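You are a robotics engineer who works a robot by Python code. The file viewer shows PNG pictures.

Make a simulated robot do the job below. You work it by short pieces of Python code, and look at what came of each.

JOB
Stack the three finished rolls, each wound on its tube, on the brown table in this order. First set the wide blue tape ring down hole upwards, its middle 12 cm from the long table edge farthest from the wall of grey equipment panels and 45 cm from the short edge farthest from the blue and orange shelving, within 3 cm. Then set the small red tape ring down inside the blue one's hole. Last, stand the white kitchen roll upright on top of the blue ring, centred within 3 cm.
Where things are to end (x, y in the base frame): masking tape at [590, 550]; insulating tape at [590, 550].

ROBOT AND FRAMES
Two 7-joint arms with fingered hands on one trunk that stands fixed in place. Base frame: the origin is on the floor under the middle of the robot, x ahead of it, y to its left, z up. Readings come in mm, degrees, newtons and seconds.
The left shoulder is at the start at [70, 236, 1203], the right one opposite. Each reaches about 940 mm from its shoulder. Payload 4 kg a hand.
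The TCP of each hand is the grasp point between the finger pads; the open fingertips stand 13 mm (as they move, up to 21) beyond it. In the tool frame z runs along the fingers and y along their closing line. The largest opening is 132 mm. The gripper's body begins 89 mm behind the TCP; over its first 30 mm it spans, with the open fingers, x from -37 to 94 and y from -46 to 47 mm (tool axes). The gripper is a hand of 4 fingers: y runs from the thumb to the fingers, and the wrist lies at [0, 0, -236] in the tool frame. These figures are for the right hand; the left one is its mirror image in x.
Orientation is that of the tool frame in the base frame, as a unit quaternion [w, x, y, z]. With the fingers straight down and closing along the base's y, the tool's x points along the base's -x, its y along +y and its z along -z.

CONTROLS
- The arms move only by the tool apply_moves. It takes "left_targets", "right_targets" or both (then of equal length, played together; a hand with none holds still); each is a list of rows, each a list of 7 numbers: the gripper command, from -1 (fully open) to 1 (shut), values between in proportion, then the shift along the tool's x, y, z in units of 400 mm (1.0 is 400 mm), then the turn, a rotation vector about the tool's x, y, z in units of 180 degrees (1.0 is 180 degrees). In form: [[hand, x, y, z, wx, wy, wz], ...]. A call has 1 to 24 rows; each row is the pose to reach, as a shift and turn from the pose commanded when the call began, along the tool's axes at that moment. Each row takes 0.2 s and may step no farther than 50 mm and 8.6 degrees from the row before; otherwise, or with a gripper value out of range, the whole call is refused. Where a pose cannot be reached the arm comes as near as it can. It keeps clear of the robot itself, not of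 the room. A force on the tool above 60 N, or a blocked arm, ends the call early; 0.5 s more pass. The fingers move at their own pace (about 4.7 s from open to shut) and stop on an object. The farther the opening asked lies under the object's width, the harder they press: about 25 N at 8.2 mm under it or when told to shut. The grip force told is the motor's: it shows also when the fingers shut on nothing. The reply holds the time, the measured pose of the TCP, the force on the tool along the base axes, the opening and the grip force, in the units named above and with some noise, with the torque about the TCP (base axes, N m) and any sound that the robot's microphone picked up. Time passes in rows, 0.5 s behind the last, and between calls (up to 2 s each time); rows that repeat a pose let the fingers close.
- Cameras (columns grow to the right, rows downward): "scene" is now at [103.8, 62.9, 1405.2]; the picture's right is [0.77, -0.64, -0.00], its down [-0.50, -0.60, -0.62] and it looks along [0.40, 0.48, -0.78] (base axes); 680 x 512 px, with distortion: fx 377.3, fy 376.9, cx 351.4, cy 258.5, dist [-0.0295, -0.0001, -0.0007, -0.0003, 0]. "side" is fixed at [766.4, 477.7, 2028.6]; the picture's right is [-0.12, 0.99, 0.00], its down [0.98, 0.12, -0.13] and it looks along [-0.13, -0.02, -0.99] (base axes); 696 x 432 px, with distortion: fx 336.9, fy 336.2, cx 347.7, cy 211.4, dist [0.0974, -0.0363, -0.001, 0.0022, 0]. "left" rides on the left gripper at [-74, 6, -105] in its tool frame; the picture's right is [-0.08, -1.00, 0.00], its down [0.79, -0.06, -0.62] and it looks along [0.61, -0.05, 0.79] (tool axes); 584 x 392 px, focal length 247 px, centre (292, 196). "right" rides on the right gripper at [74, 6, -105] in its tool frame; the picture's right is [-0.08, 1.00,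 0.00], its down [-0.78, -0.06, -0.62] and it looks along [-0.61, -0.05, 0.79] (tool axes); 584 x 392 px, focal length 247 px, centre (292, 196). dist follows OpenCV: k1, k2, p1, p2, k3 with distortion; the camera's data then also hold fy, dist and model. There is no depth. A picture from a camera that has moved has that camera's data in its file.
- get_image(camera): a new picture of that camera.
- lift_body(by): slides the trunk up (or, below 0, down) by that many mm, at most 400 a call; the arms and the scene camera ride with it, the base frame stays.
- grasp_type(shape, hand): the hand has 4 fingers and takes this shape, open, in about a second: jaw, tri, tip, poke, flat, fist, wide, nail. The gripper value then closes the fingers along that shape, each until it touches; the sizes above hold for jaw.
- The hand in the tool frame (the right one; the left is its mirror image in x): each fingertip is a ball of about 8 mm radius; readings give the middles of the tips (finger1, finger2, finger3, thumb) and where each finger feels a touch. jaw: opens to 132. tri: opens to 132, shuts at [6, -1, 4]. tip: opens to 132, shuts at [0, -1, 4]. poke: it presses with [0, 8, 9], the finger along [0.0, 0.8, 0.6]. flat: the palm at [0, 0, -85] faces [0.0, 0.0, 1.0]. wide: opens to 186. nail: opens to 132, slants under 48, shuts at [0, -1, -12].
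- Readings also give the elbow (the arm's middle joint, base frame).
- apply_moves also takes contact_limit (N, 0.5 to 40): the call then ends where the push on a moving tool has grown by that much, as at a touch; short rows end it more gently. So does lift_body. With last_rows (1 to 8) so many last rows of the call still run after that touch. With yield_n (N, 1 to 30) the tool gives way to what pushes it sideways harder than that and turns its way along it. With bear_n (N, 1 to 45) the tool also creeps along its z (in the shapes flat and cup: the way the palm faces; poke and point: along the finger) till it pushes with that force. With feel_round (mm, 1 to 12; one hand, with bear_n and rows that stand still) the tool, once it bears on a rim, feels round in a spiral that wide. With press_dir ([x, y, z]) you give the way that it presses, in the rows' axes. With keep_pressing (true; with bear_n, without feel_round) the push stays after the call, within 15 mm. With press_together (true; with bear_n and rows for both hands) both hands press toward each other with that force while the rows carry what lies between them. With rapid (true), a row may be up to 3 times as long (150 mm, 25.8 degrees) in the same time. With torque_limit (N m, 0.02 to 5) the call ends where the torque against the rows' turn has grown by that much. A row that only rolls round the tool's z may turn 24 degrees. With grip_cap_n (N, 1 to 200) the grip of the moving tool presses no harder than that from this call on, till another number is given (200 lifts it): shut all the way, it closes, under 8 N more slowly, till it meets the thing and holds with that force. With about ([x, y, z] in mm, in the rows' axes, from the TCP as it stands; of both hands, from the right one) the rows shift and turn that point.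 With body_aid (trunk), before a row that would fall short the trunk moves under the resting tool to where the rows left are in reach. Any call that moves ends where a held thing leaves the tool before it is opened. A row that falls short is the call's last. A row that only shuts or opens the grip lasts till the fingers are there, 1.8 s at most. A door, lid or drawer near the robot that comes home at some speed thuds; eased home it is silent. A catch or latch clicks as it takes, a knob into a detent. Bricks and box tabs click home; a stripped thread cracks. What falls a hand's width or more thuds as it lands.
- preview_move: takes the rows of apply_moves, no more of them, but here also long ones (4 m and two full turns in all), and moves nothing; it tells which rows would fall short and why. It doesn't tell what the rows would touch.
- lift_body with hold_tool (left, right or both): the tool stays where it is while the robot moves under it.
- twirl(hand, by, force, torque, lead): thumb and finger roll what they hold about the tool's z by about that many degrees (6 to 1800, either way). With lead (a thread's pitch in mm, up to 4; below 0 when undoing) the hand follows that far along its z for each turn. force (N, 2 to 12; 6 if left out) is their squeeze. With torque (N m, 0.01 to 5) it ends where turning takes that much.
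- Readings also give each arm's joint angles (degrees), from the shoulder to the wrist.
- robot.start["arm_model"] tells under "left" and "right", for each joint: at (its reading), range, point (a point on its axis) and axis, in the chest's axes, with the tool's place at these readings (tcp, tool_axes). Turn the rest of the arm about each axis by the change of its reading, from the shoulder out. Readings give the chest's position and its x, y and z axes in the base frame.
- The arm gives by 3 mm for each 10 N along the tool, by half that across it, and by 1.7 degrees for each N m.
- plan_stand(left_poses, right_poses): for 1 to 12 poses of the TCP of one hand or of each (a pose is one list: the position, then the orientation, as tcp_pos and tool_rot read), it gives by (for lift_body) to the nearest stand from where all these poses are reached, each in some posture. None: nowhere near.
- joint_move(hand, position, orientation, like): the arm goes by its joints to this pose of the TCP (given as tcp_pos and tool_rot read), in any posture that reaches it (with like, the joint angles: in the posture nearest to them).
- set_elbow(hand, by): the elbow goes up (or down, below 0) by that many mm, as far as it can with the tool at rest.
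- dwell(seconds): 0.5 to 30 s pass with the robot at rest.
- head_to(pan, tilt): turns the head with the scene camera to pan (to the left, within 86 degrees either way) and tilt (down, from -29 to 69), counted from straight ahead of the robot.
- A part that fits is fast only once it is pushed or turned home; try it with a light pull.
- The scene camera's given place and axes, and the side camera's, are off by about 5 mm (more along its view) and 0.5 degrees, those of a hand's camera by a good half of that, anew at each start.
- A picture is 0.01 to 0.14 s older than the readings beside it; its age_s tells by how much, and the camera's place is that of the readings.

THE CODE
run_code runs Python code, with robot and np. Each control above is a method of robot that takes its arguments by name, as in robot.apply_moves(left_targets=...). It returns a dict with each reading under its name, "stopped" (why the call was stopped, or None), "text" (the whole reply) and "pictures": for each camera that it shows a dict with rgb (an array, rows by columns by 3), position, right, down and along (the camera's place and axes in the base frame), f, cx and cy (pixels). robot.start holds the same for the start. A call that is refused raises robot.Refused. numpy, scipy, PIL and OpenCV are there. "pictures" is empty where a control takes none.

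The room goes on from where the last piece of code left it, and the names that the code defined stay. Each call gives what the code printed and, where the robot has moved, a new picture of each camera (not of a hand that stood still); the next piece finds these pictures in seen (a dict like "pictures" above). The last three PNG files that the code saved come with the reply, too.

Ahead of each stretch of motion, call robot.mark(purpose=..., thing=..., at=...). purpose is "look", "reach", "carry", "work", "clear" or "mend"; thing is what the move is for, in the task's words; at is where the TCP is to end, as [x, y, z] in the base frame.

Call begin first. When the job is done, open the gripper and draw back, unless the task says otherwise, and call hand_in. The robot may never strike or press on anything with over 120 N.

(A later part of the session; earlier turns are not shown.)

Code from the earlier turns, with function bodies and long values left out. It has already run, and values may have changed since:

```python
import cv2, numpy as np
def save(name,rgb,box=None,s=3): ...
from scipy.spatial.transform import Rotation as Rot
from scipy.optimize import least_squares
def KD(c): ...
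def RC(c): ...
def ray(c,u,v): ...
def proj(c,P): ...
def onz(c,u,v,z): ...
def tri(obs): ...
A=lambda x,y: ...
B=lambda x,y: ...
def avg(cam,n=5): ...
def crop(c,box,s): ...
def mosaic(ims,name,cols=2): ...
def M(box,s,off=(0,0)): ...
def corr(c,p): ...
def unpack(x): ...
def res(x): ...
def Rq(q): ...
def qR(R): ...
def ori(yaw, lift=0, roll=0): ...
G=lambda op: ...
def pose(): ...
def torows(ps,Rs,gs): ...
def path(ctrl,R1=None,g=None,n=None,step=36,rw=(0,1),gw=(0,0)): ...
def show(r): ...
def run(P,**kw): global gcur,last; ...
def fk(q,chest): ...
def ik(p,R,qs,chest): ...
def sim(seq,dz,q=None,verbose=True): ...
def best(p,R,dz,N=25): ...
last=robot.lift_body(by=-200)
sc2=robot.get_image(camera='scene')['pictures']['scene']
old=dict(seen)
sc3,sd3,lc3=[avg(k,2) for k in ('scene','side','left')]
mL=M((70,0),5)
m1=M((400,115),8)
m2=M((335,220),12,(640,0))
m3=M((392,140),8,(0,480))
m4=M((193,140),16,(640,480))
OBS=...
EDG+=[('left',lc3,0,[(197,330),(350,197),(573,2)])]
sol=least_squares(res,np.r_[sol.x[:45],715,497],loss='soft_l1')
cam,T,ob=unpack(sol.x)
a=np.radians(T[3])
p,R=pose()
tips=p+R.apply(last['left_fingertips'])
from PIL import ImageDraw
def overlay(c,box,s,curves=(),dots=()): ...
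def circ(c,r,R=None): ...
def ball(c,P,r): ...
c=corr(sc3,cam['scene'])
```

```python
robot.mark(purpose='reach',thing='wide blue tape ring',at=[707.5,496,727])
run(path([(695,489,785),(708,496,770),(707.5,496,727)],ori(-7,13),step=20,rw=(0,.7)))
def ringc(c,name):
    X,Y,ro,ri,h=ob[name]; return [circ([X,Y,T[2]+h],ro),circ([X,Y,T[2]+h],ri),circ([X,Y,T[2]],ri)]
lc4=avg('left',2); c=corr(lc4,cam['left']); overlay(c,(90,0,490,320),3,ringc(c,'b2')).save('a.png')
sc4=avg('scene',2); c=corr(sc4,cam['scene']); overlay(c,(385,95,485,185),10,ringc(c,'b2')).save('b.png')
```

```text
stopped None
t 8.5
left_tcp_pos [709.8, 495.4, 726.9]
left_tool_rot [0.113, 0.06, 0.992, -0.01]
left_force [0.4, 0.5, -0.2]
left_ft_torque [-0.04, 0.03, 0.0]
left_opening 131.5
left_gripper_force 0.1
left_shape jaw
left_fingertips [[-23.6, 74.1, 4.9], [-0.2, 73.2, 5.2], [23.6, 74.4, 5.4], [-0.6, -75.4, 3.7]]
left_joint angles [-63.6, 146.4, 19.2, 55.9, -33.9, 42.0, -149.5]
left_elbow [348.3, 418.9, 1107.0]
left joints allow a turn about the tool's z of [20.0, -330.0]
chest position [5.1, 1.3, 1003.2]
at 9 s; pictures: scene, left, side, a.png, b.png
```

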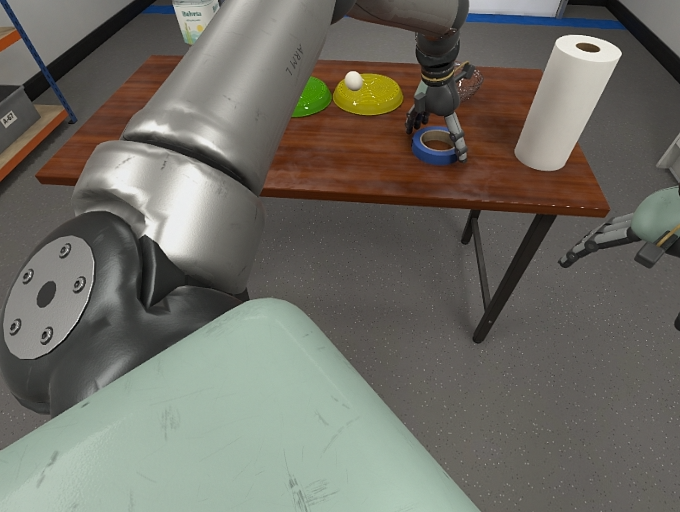

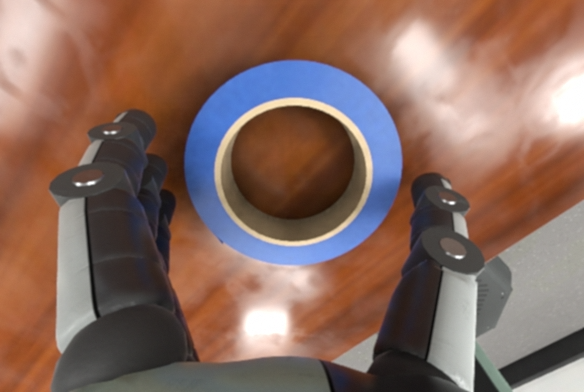

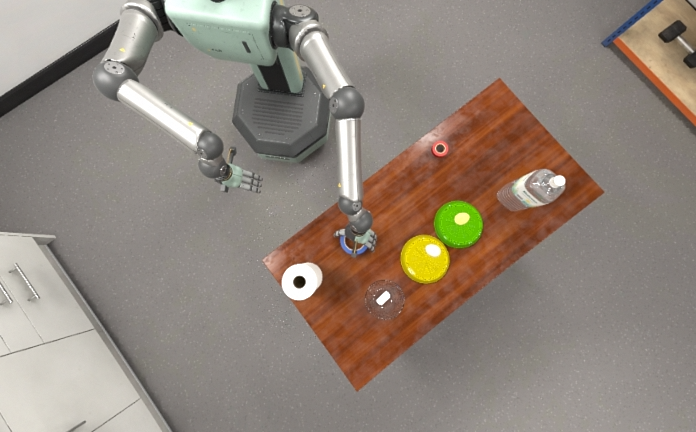

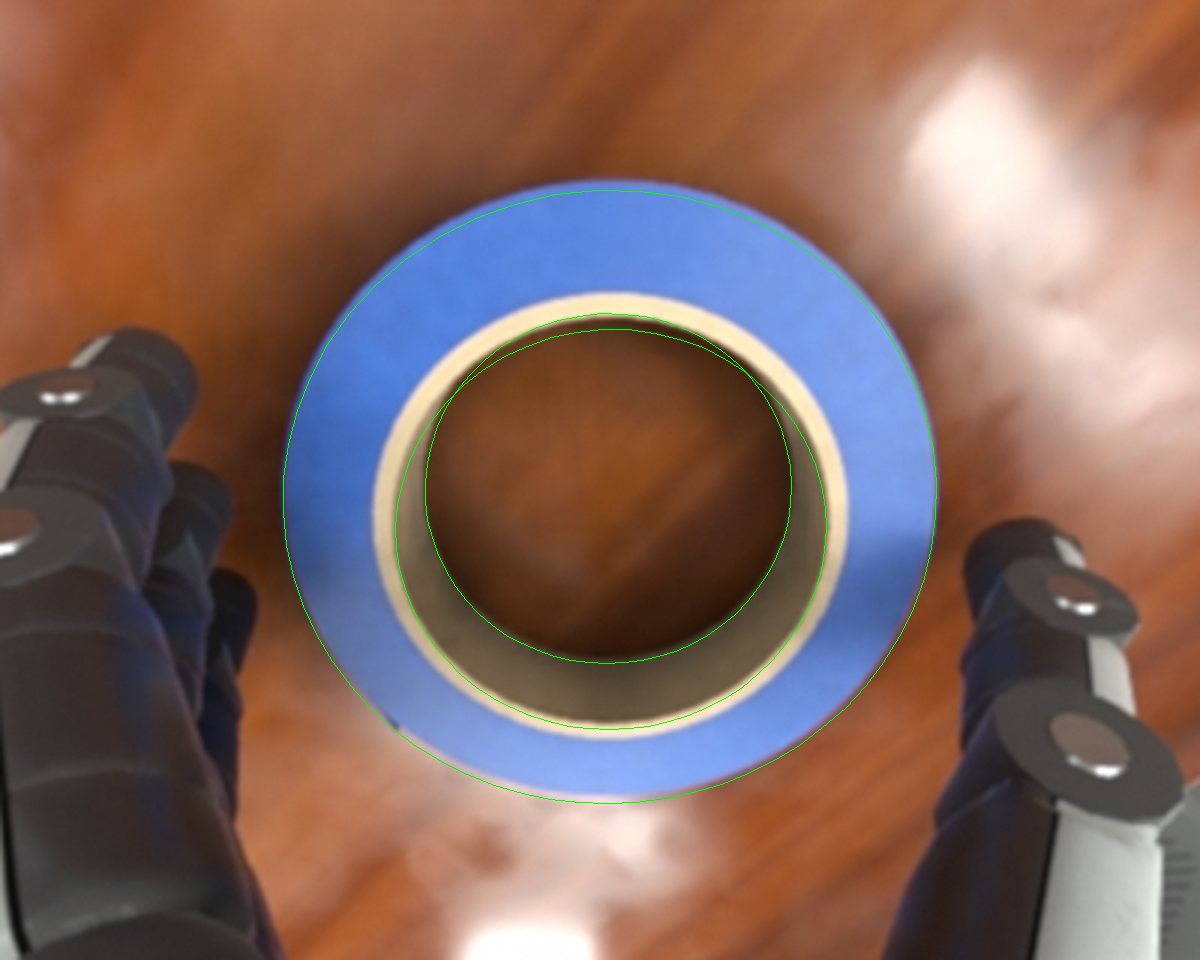

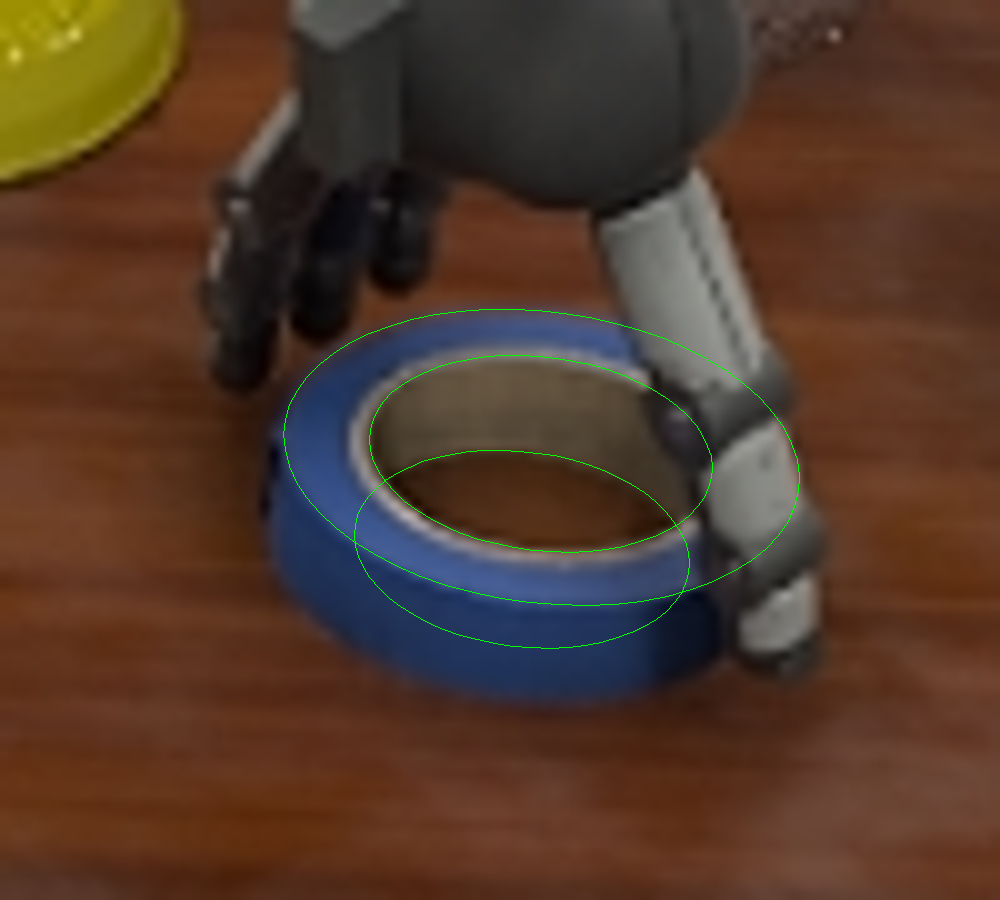

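```python
robot.mark(purpose='reach',thing='wide blue tape ring',at=[709,496,725])
R=ori(-7,13); p=np.array([709,495.8,725])
run(([p,p],[R,R],[G(95)]*2),grip_cap_n=15)
print(last['text'])
```

```text
stopped None
t 9.4
left_tcp_pos [708.7, 497.3, 724.7]
left_tool_rot [0.115, 0.06, 0.991, -0.007]
left_force [0.9, -0.2, 0.4]
left_ft_torque [-0.04, 0.01, -0.03]
left_opening 108.0
left_gripper_force 5.9
left_shape jaw
left_fingertips [[-23.3, 59.6, 6.2], [0.2, 61.0, 4.9], [23.1, 59.3, 5.9], [-0.3, -61.9, 3.8]]
left_touch [None, [-0.1, 54.5, 4.7], None, [0.2, -53.8, 3.9]]
left_joint angles [-63.1, 146.0, 19.2, 57.0, -33.9, 40.9, -149.5]
left_elbow [344.9, 423.6, 1107.9]
left joints allow a turn about the tool's z of [20.0, -330.0]
chest position [5.1, 1.3, 1003.2]
t: 9.4
left_tcp_pos: [708.7, 497.3, 724.7]
left_tool_rot: [0.115, 0.06, 0.991, -0.007]
left_force: [0.9, -0.2, 0.4]
left_ft_torque: [-0.04, 0.01, -0.03]
left_opening: 108.0
left_gripper_force: 5.9
left_shape: jaw
left_fingertips: [[-23.3, 59.6, 6.2], [0.2, 61.0, 4.9], [23.1, 59.3, 5.9], [-0.3, -61.9, 3.8]]
left_touch: [-, [-0.1, 54.5, 4.7], -, [0.2, -53.8, 3.9]]
left_joint angles: [-63.1, 146.0, 19.2, 57.0, -33.9, 40.9, -149.5]
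left_elbow: [344.9, 423.6, 1107.9]
right_tcp_pos: [558.5, 45.2, 803.5]
right_tool_rot: [-0.001, 0.0, 1.0, -0.002]
right_force: [-0.4, -0.4, -0.1]
right_ft_torque: [-0.01, 0.0, 0.01]
right_opening: 131.7
right_gripper_force: 0.1
right_shape: jaw
right_fingertips: [[23.0, 74.0, 4.9], [0.6, 75.0, 5.0], [-23.5, 73.8, 5.4], [0.3, -75.5, 4.2]]
right_joint angles: [116.3, -2.3, -110.3, 73.4, -77.4, 31.1, 74.4]
right_elbow: [385.8, -189.8, 1143.5]
left joints allow a turn about the tool's z of: [20.0, -330.0]
trunk travel left (down, up): [-482.0, 458.0]
chest position: [5.1, 1.3, 1003.2]
chest axes: [[1.0, 0.0, -0.0044], [0.0, 1.0, -0.0018], [0.0044, 0.0018, 1.0]]
head pan, tilt: [50.4, 51.2]
at 9 s; pictures: scene, left, side
```

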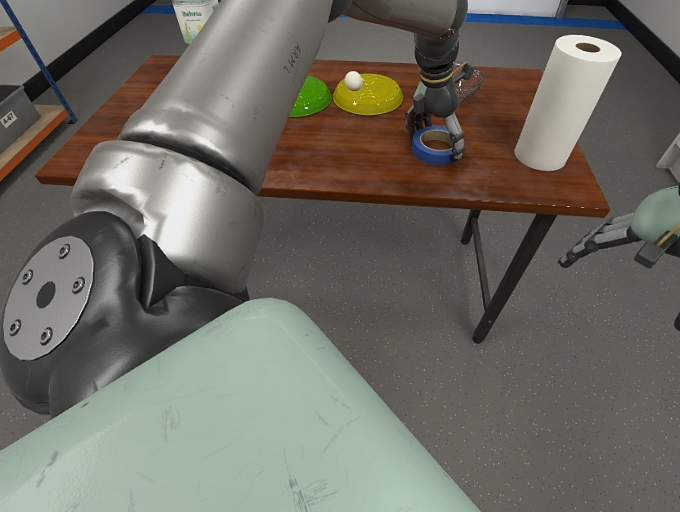

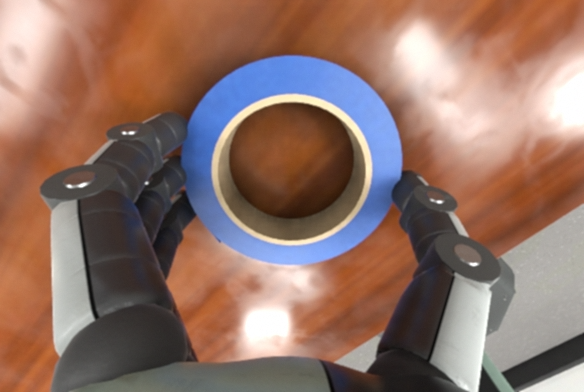

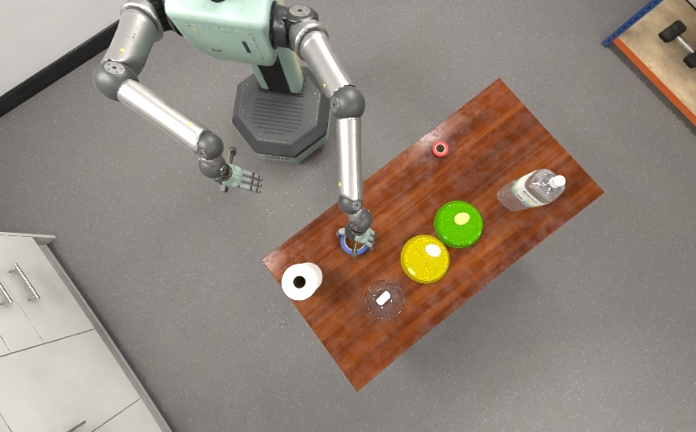

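```python
r=robot.get_image(camera='left'); print(r['text']); lc5=r['pictures']['left']
if 'left_tcp_pos' in r: last=r
pg,Rg=pose()
if last['left_gripper_force']>9:
    robot.mark(purpose='carry',thing='wide blue tape ring',at=[591.5,552.5,724])
    Pth=path([pg+[-2,1,38],(650,525,770),(592,552.5,765),(591.5,552.5,732)],ori(-7,13.2),step=24)
    pv=robot.preview_move(left_targets=torows(*Pth)); print(len(Pth[0]),pv['text'])
    if 'left hand would fall short' not in pv: run(Pth)
```

```text
taken
at 9 s; pictures: none, as the robot has not moved
```

```python
robot.mark(purpose='carry',thing='wide blue tape ring',at=[591.5,552.5,724])
Pth=path([pg+[-2,1,35],(650,525,762),(592,552.5,760),(591.5,552.5,732)],ori(-7,13.2),step=24)
pv=robot.preview_move(left_targets=torows(*Pth)); print(len(Pth[0]),pv['text'])
if 'left hand would fall short' not in pv: run(Pth)
```

```text
10 every row is in reach
left fingertips at the last pose, as now bent (base frame): [[622.0, 606.0, 732.0], [600.0, 611.0, 728.0], [578.0, 612.0, 721.0], [584.0, 489.0, 728.0]]
stopped None
t 11.8
left_tcp_pos [591.1, 551.2, 733.3]
left_tool_rot [0.115, 0.06, 0.991, -0.006]
left_force [-0.8, -0.5, -1.7]
left_ft_torque [-0.02, -0.01, 0.01]
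left_opening 98.9
left_gripper_force 12.3
left_shape jaw
left_fingertips [[-23.2, 55.5, 6.1], [-0.1, 58.2, 4.7], [22.5, 54.6, 6.2], [0.3, -63.5, 4.1]]
left_touch [[-19.5, 50.1, 4.8], [-0.3, 52.9, 4.8], [20.3, 50.2, 5.6], [-0.6, -55.9, 1.4]]
left_joint angles [-42.6, 129.6, 10.3, 81.5, -39.4, 28.8, -157.9]
left_elbow [245.4, 498.7, 1153.3]
left joints allow a turn about the tool's z of [30.0, -350.0]
chest position [3.5, 2.0, 1004.2]
at 12 s; pictures: scene, left, side
```

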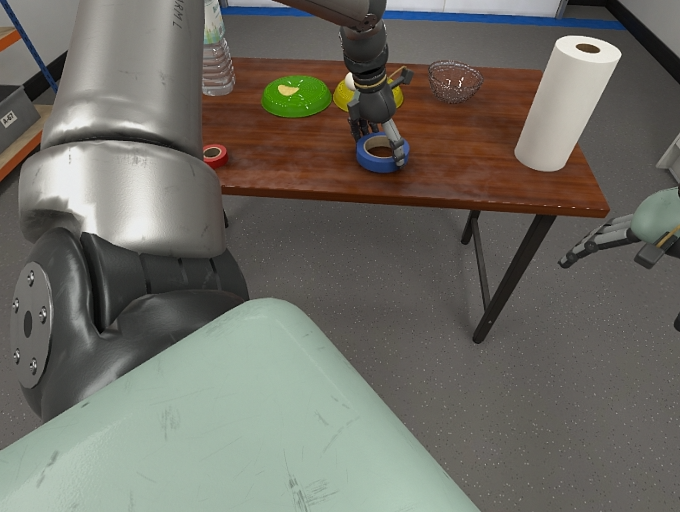

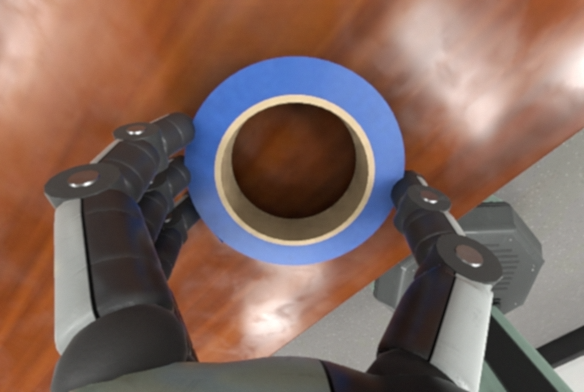

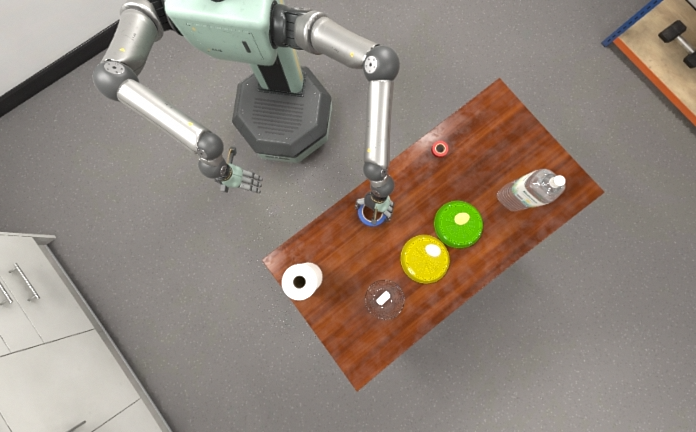

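```python
run(path([(591.2,553,722.5)],ori(-7,13.2),n=4),contact_limit=3)
```

```text
stopped stopped in row 4 (left hand): the force on the tool changed by as much as was asked; the commanded pose now lies on the row's line, as far along as the tool got
t 13.2
left_tcp_pos [591.4, 551.8, 725.6]
left_tool_rot [0.115, 0.06, 0.991, -0.007]
left_force [0.3, 0.8, -1.6]
left_ft_torque [-0.03, 0.0, 0.0]
left_opening 98.8
left_gripper_force 11.7
left_shape jaw
left_fingertips [[-23.2, 55.5, 6.1], [-0.1, 58.2, 4.7], [22.7, 55.2, 4.4], [0.3, -63.5, 4.1]]
left_touch [[-19.8, 50.0, 4.4], [-0.5, 52.1, 4.9], [19.8, 49.5, 5.1], [0.3, -56.1, 2.6]]
left_joint angles [-44.0, 128.8, 11.9, 80.9, -40.1, 28.1, -158.7]
left_elbow [246.3, 501.9, 1141.8]
left joints allow a turn about the tool's z of [30.0, -350.0]
chest position [4.1, 2.6, 1001.8]
at 13 s; pictures: scene, left, side
```

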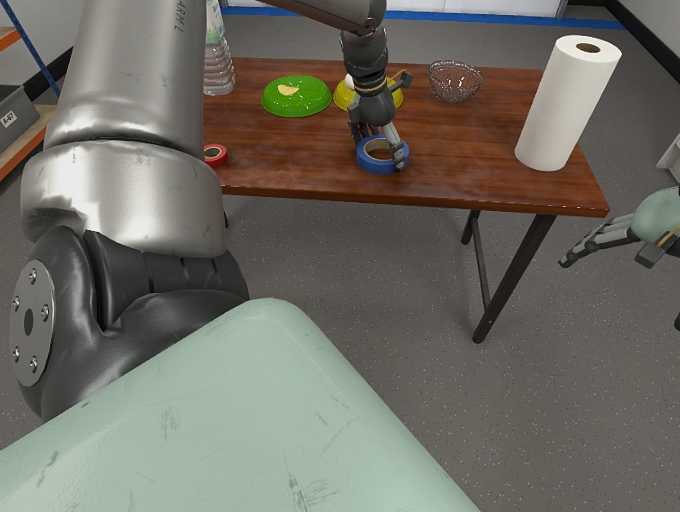

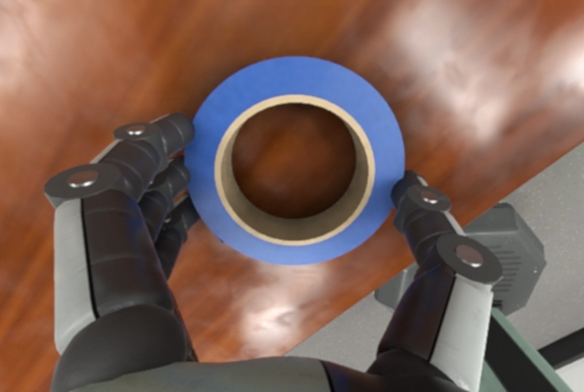

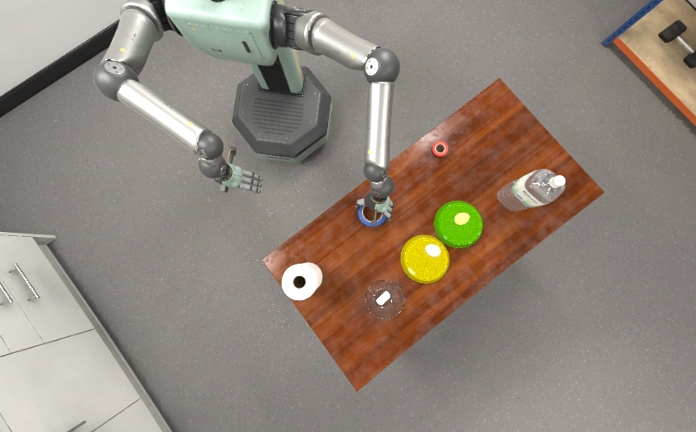

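```python
lc6=avg('left',2); st6=last
def toolcam(c,st):
    c=corr(c,cam['left']); p=np.array(st['left_tcp_pos']);R=Rq(st['left_tool_rot']).inv()
    c['position']=R.apply(c['position']-p)
    for k in('right','down','along'): c[k]=R.apply(c[k])
    return c
tc=toolcam(lc6,last); print(tc['position'],tc['along'])
def onx(c,u,v,x):
    o,d=ray(c,u,v); return o+d*(x-o[0])/d[0]
for nm,uv,x in [('f open DIP',(110,130),-33),('f open PIP',(86,179),-34),('f 104 DIP',(128,130),-33),('f 104 PIP',(78,179),-34),('f 96 DIP',(135,130),-33),('f 96 PIP',(83,178),-34),('t open IP',(449,198),-10),('t open MP',(453,249),-11),('t 108 IP',(437,198),-10),('t 108 MP',(468,257),-11),('t IP',(430,198),-10),('t MP',(470,257),-11)]:
    print(nm,onx(tc,*uv,x))
sc6=avg('scene',2); crop(sc6,(335,70,435,185),10).save('a.png'); crop(lc6,(0,0,584,392),2.4).save('b.png'); crop(sc6,(550,180,680,280),9).save('c.png')
```

```text
[ -74.47    5.17 -103.59] [ 0.62 -0.05  0.78]
f open DIP [-33.    67.07 -20.92]
f open PIP [-34.    55.43 -51.42]
f 104 DIP [-33.    61.42 -19.81]
f 104 PIP [-34.    57.27 -51.65]
f 96 DIP [-33.    59.19 -19.38]
f 96 PIP [-34.    56.4  -51.09]
t open IP [-10.   -70.87 -15.89]
t open MP [-11.   -56.06 -47.06]
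t 108 IP [-10.   -64.97 -16.53]
t 108 MP [-11.   -59.69 -50.23]
t IP [-10.   -61.56 -16.9 ]
t MP [-11.   -60.43 -50.18]
at 13 s; pictures: a.png, b.png, c.png
```

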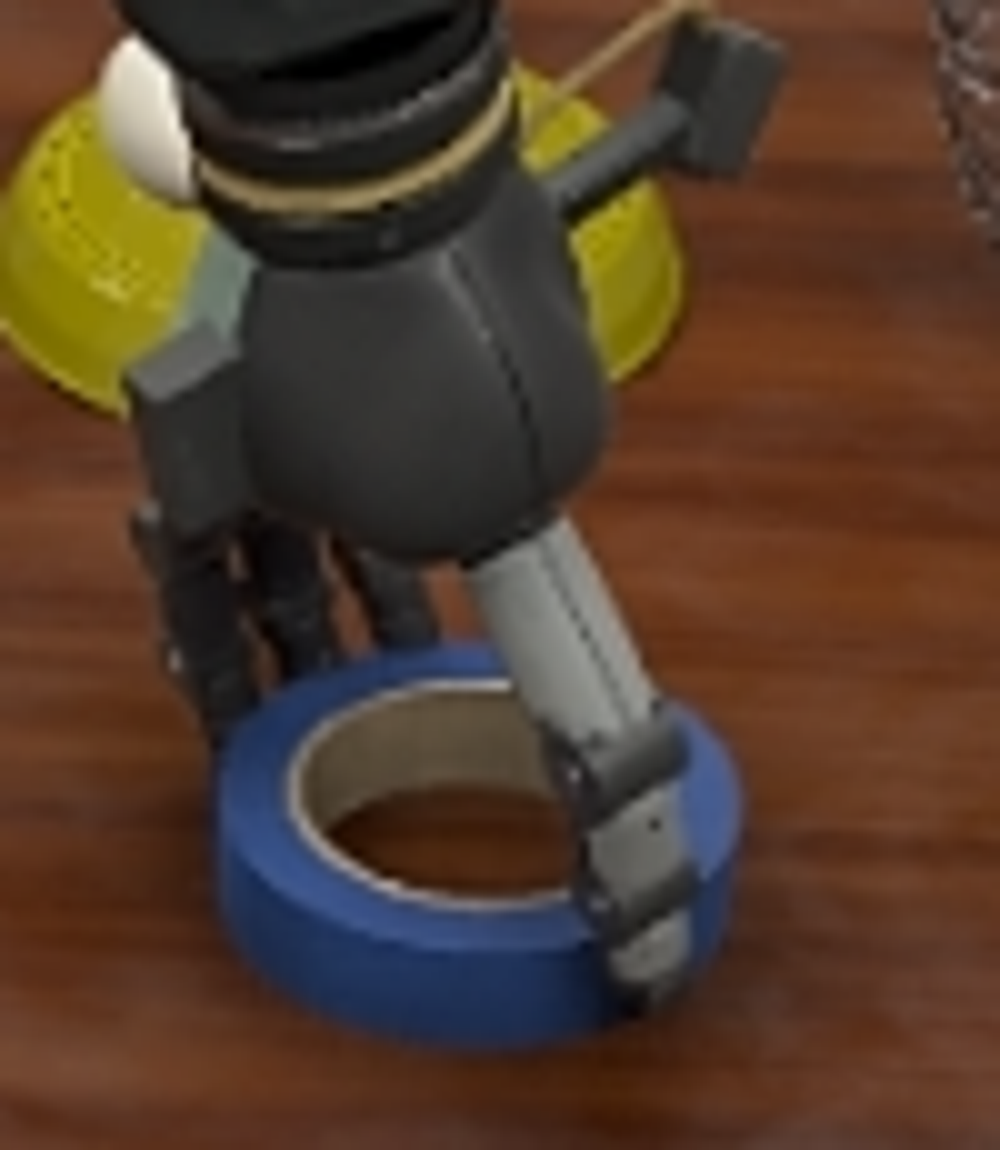

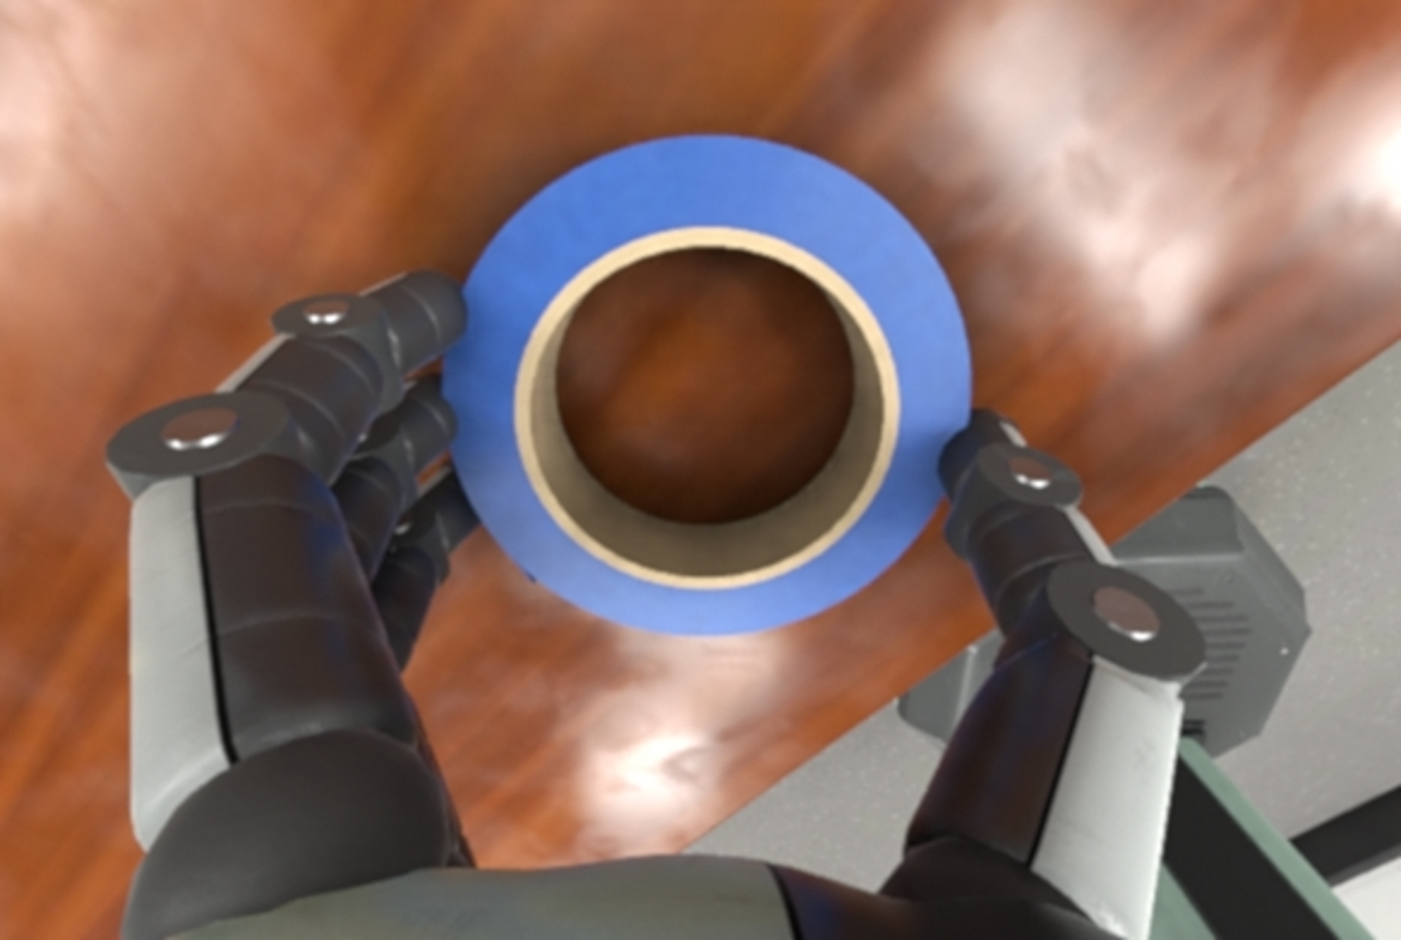

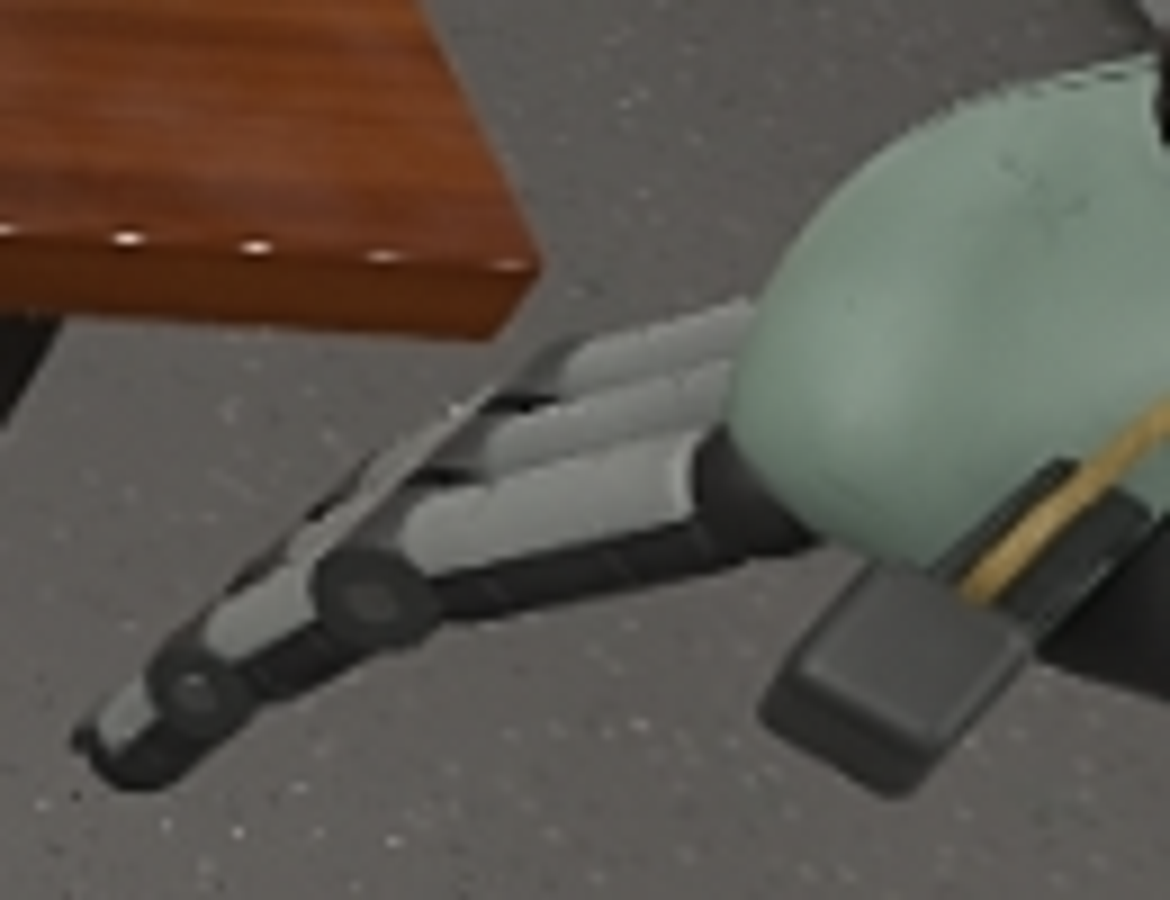

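```python
p,R=pose()
robot.mark(purpose='clear',thing='wide blue tape ring',at=[591,552,765])
last=robot.apply_moves(left_targets=[[G(124),0,0,0,0,0,0]]); gcur=G(124); show(last)
lc7=avg('left',2); st7=last
Rr=ori(12); pr=np.r_[ob['r'][:2],752]+Rr.apply([0,26,0])
robot.mark(purpose='reach',thing='small red tape ring',at=[float(pr[0]),float(pr[1]),719])
p,R=pose()
Pth=path([p+[0,0,50],p+[-10,10,75],(450,690,810),pr+[5,-5,50],pr],Rr,n=18,rw=(.1,.9),gw=(.1,.1))
Pth=(Pth[0],Pth[1],[G(124) if (i<6 and q[2]<762) else G(27) for i,q in enumerate(Pth[0])])
pv=robot.preview_move(left_targets=torows(*Pth)); print(len(Pth[0]),pv['text'])
if 'left hand would fall short' not in pv and last['left_opening']>118: run(Pth)
```

```text
stopped None
t 14.7
left_tcp_pos [591.3, 553.8, 724.0]
left_tool_rot [0.115, 0.06, 0.991, -0.007]
left_force [-0.4, -0.3, -0.3]
left_mean force [-0.04, -0.2, 0.22]
left_ft_torque [0.0, -0.01, -0.01]
left_opening 124.6
left_gripper_force 0.0
left_shape jaw
left_fingertips [[-22.9, 69.9, 6.2], [-0.3, 70.2, 4.2], [23.0, 70.3, 6.2], [0.2, -72.4, 4.6]]
left_joint angles [-44.0, 128.8, 11.8, 80.8, -40.0, 28.1, -158.8]
left_elbow [246.3, 501.9, 1141.8]
left joints allow a turn about the tool's z of [30.0, -350.0]
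chest position [4.1, 2.5, 1001.8]
18 every row is in reach
left fingertips at the last pose, as now bent (base frame): [[313.0, 883.0, 747.0], [290.0, 879.0, 748.0], [268.0, 874.0, 747.0], [319.0, 740.0, 749.0]]
stopped None
t 18.6
left_tcp_pos [305.3, 809.8, 753.4]
left_tool_rot [-0.001, -0.101, 0.995, 0.0]
left_force [-0.2, 0.4, 0.0]
left_ft_torque [0.0, -0.03, -0.04]
left_opening 26.6
left_gripper_force 0.0
left_shape jaw
left_fingertips [[-22.5, 21.5, 6.1], [-0.4, 21.7, 5.1], [22.5, 21.2, 5.1], [-0.4, -23.3, 2.8]]
left_joint angles [-25.8, 127.9, -50.0, 68.4, -12.3, 54.8, -155.1]
left_elbow [171.8, 522.7, 1170.6]
left joints allow a turn about the tool's z of [80.0, -360.0]
chest position [2.9, 1.6, 1003.9]
at 19 s; pictures: scene, left, side
```

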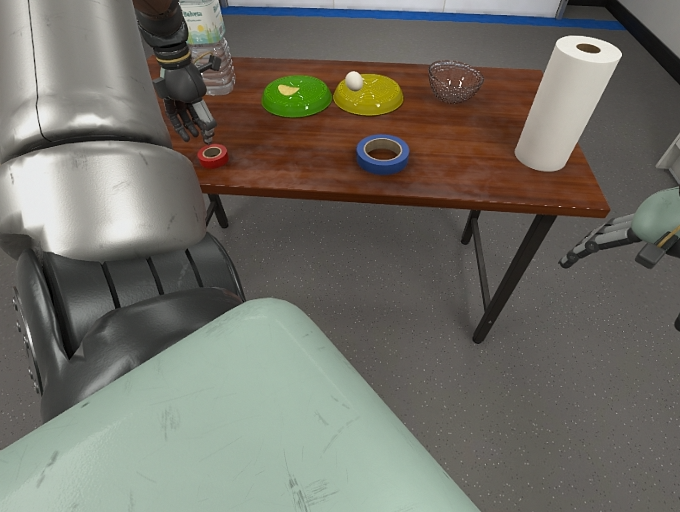

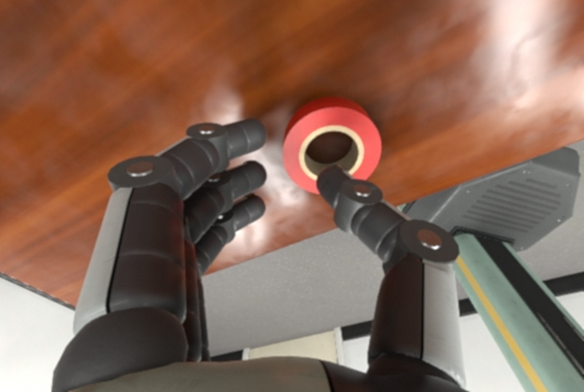

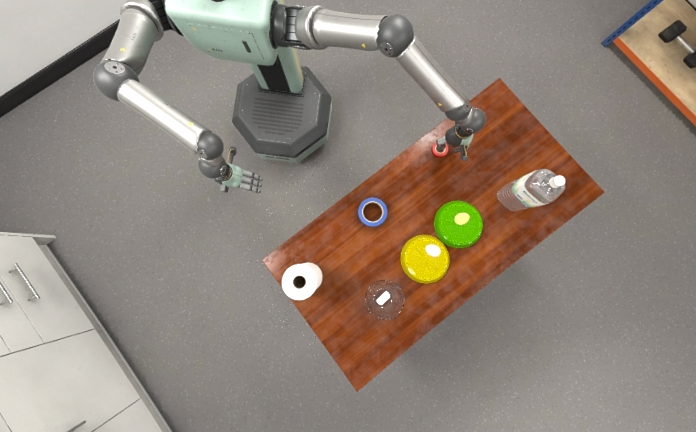

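```python
lc8,sc8,sd8=[avg(k,3) for k in('left','scene','side')]; st8=last
p,R=pose(); tips=p+R.apply(last['left_fingertips'])
c=corr(lc8,cam['left']); overlay(c,(180,80,420,250),6,ringc(c,'r')+[ball(c,t,8) for t in tips],tips).save('a.png')
c=corr(sc8,cam['scene']); overlay(c,(160,90,240,175),12,ringc(c,'r')+[ball(c,t,8) for t in tips],tips).save('b.png')
tc=toolcam(lc8,last)
for nm,uv,x in [('DIP',(205,130),-33),('PIP',(140,170),-34),('t IP',(364,191),-10),('t MP',(429,240),-11)]: print(nm,onx(tc,*uv,x))
from scipy.ndimage import map_coordinates, gaussian_filter
def edgepts(c,C,w=4,minc=12,keep=None):
    # strongest colour edge along the normal of a projected curve
    im=gaussian_filter(c['rgb'].astype(float),(.6,.6,0)); U=proj(c,C); Tn=np.gradient(U,axis=0); N=np.c_[Tn[:,1],-Tn[:,0]]; N/=np.linalg.norm(N,axis=1)[:,None]; out=[]
    s=np.arange(-w,w+.01,.1)
    for u,n in list(zip(U,N))[:-1]:
        if not(w<u[0]<im.shape[1]-w-1 and w<u[1]<im.shape[0]-w-1): continue
        if keep and not keep(*u): continue
        q=u+s[:,None]*n
        v=np.stack([map_coordinates(im[...,k],[q[:,1],q[:,0]],order=1) for k in range(3)],1)
        g=gaussian_filter(np.linalg.norm(np.gradient(v,axis=0),axis=1)*10,4); i=g.argmax()
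        if g[i]>minc and 2<i<len(s)-3: out.append(tuple(q[i]))
    return out
X,Y,ro,ri,h=ob['b2']
c=corr(lc4,cam['left'])
OBS2=OBS+[('left',lc4,'b2','o',1,edgepts(c,circ([X+1.5,Y,T[2]+h],ro))[::6]),('left',lc4,'b2','i',1,edgepts(c,circ([X+1.5,Y,T[2]+h],ri),3)[::6]),('left',lc4,'b2','i',0,edgepts(c,circ([X+1.5,Y,T[2]],ri),3,6,lambda u,v:v>150)[::5])]
c=corr(lc7,cam['left']); b3=onz(c,295,172,T[2]+h); print(b3)
overlay(c,(150,30,450,290),4,[circ([593.5,549.5,T[2]+h],r) for r in(ro,ri)]).save('c.png')
```

```text
DIP [-33.    35.32 -16.81]
PIP [-34.    44.44 -47.4 ]
t IP [-10.   -31.67 -17.24]
t MP [-11.   -48.68 -45.45]
[599.69 550.66 725.95]
at 19 s; pictures: a.png, b.png, c.png
```

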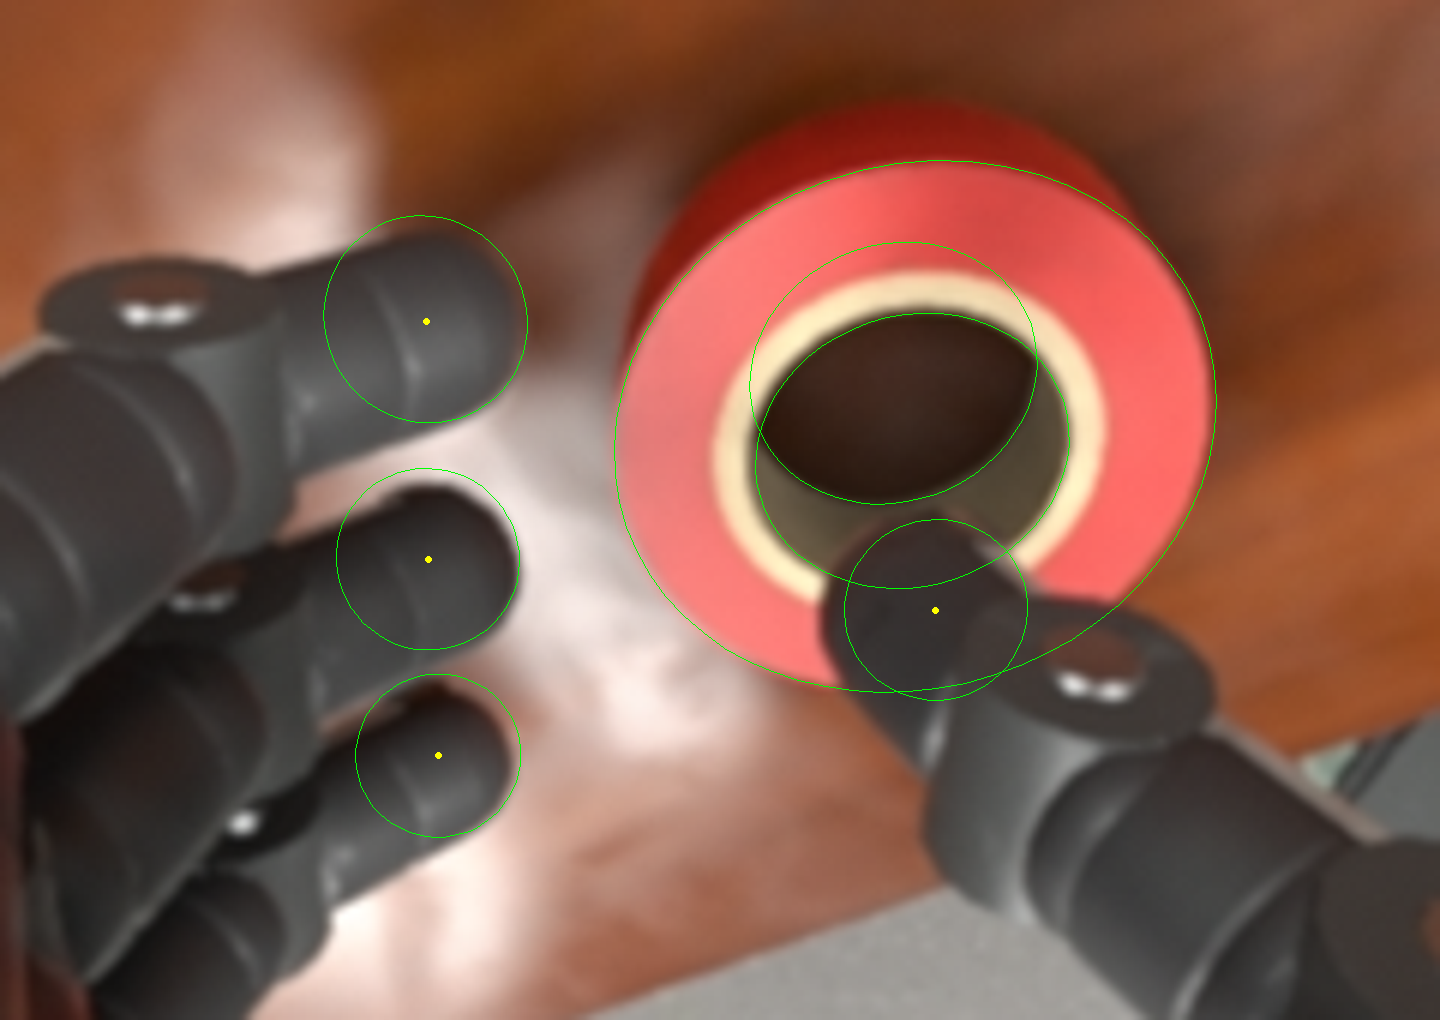

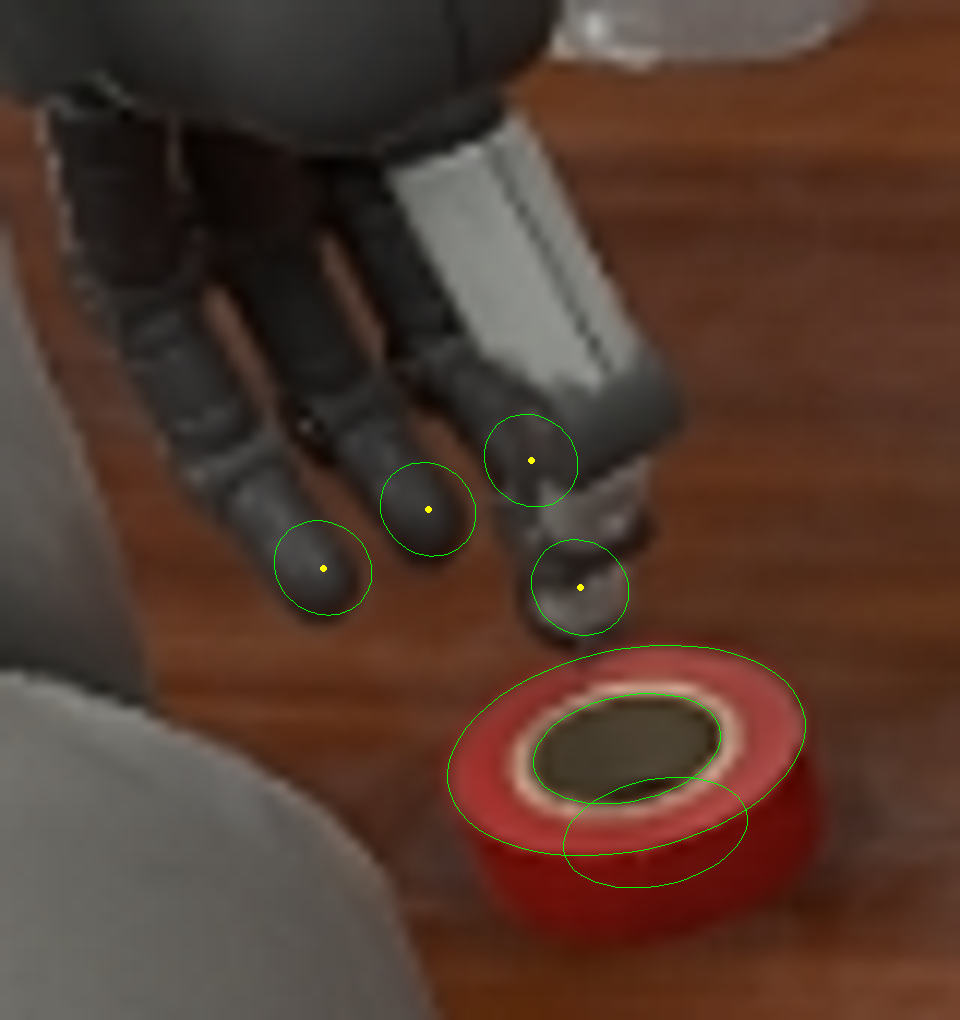

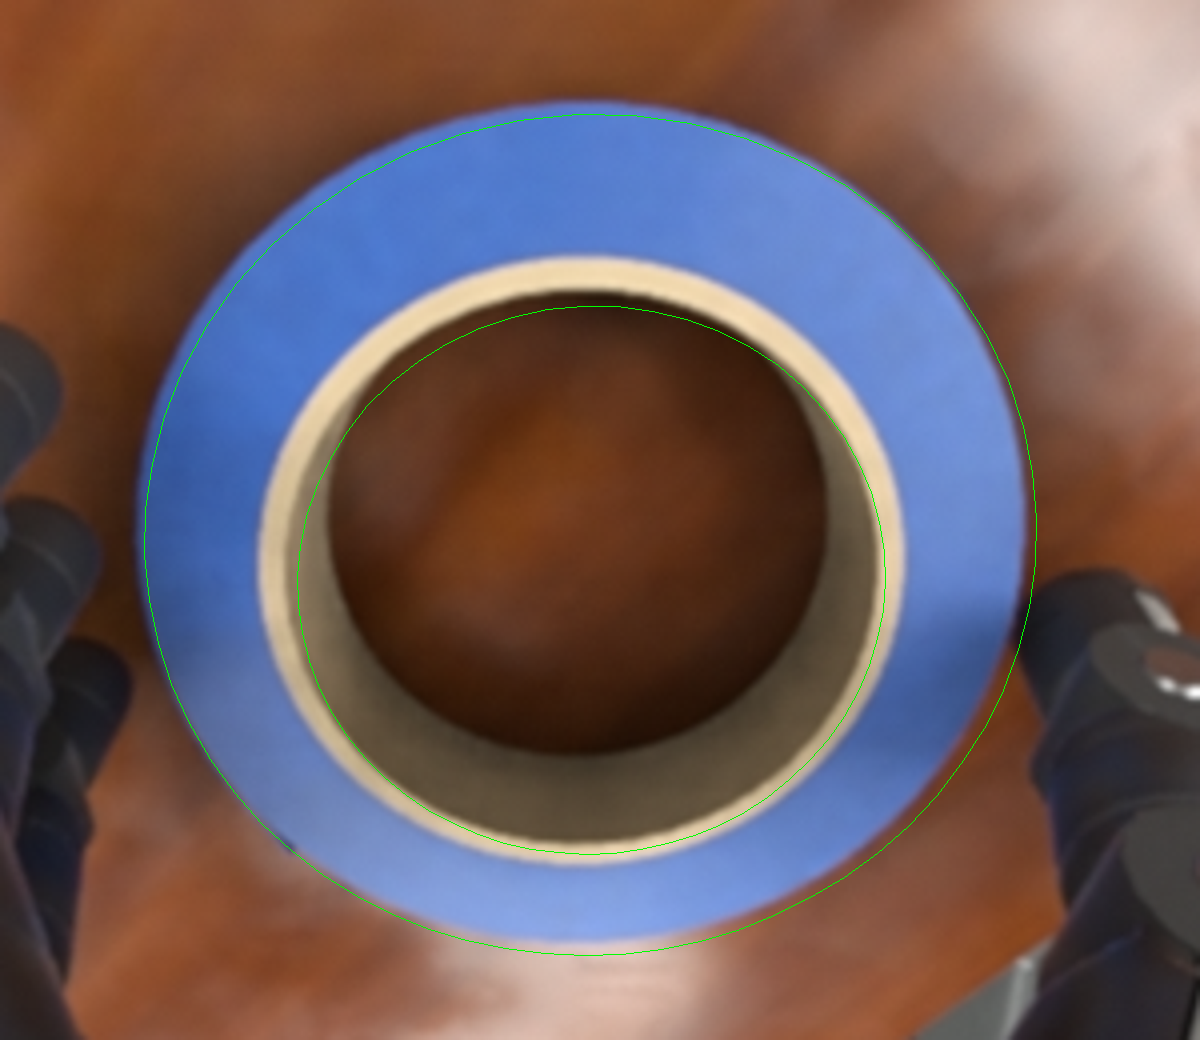

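```python
def ringobs(n,c0,name,xy,o,st=5,keep=None,w=3):
    c=corr(c0,cam[n]); ro,ri,h=ob[o][2:]
    return [(n,c0,name,'o',1,edgepts(c,circ([*xy,T[2]+h],ro),w+1,10,keep)[::st]),(n,c0,name,'i',1,edgepts(c,circ([*xy,T[2]+h],ri),w,10,keep)[::st])]
OBS=OBS2+ringobs('left',lc7,'b3',(595.3,550.5),'b')+ringobs('left',lc8,'r',ob['r'][:2],'r',4,lambda u,v:not(u>312 and v>168))
OBS+=ringobs('scene',sc8,'b3',(595.3,550.5),'b',7,None,1)[:1]+ringobs('side',sd8,'b3',(595.3,550.5),'b',9,None,1)[:1]
EXTRA=['b2','b3']
sol=least_squares(res,np.r_[sol.x[:47],595,550.5],loss='soft_l1'); cam,T,ob=unpack(sol.x)
print(sol.cost,len(sol.fun)); print(cam,T,ob,sep='\n')
a=np.radians(T[3]); d=ob['b3'][:2]-T[:2]; print('blue from edges',d@[np.cos(a),np.sin(a)],d@[-np.sin(a),np.cos(a)])
pr=np.r_[ob['r'][:2],T[2]+ob['r'][4]-2.2]+Rr.apply([0,24.3,0]); print(pr)
if np.linalg.norm(pr-[303.4,808.4,717.3])<3:
    robot.mark(purpose='reach',thing='small red tape ring',at=[float(v) for v in pr])
    run(path([pr],Rr,n=5))
```

```text
99.06853628956944 340
{'scene': array([-0.22, -3.89, -4.92, -0.34, -0.05, -0.13]), 'side': array([1.6 , 2.1 , 1.4 , 0.22, 0.09, 0.14]), 'left': array([-0.62,  0.91, -6.34,  0.5 ,  0.16,  0.53]), 'right': array([  0.52,   3.01, -10.52,  -0.22,  -0.18,  -0.01])}
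[ 831.6   150.21  706.81   45.06  595.93 1192.5 ]
{'r': array([310.4 , 786.71,  31.31,  16.88,  18.59]), 'b': array([638.51, 450.96,  56.21,  37.7 ,  24.81]), 'k': array([874.25, 336.1 ,  55.62,  20.  , 229.87]), 'b2': array([711.52, 496.75,  56.21,  37.7 ,  24.81]), 'b3': array([595.64, 551.99,  56.21,  37.7 ,  24.81])}
blue from edges 117.70536949622837 450.83596587415377
[305.35 810.48 723.2 ]
at 19 s; pictures: none, as the robot has not moved
```

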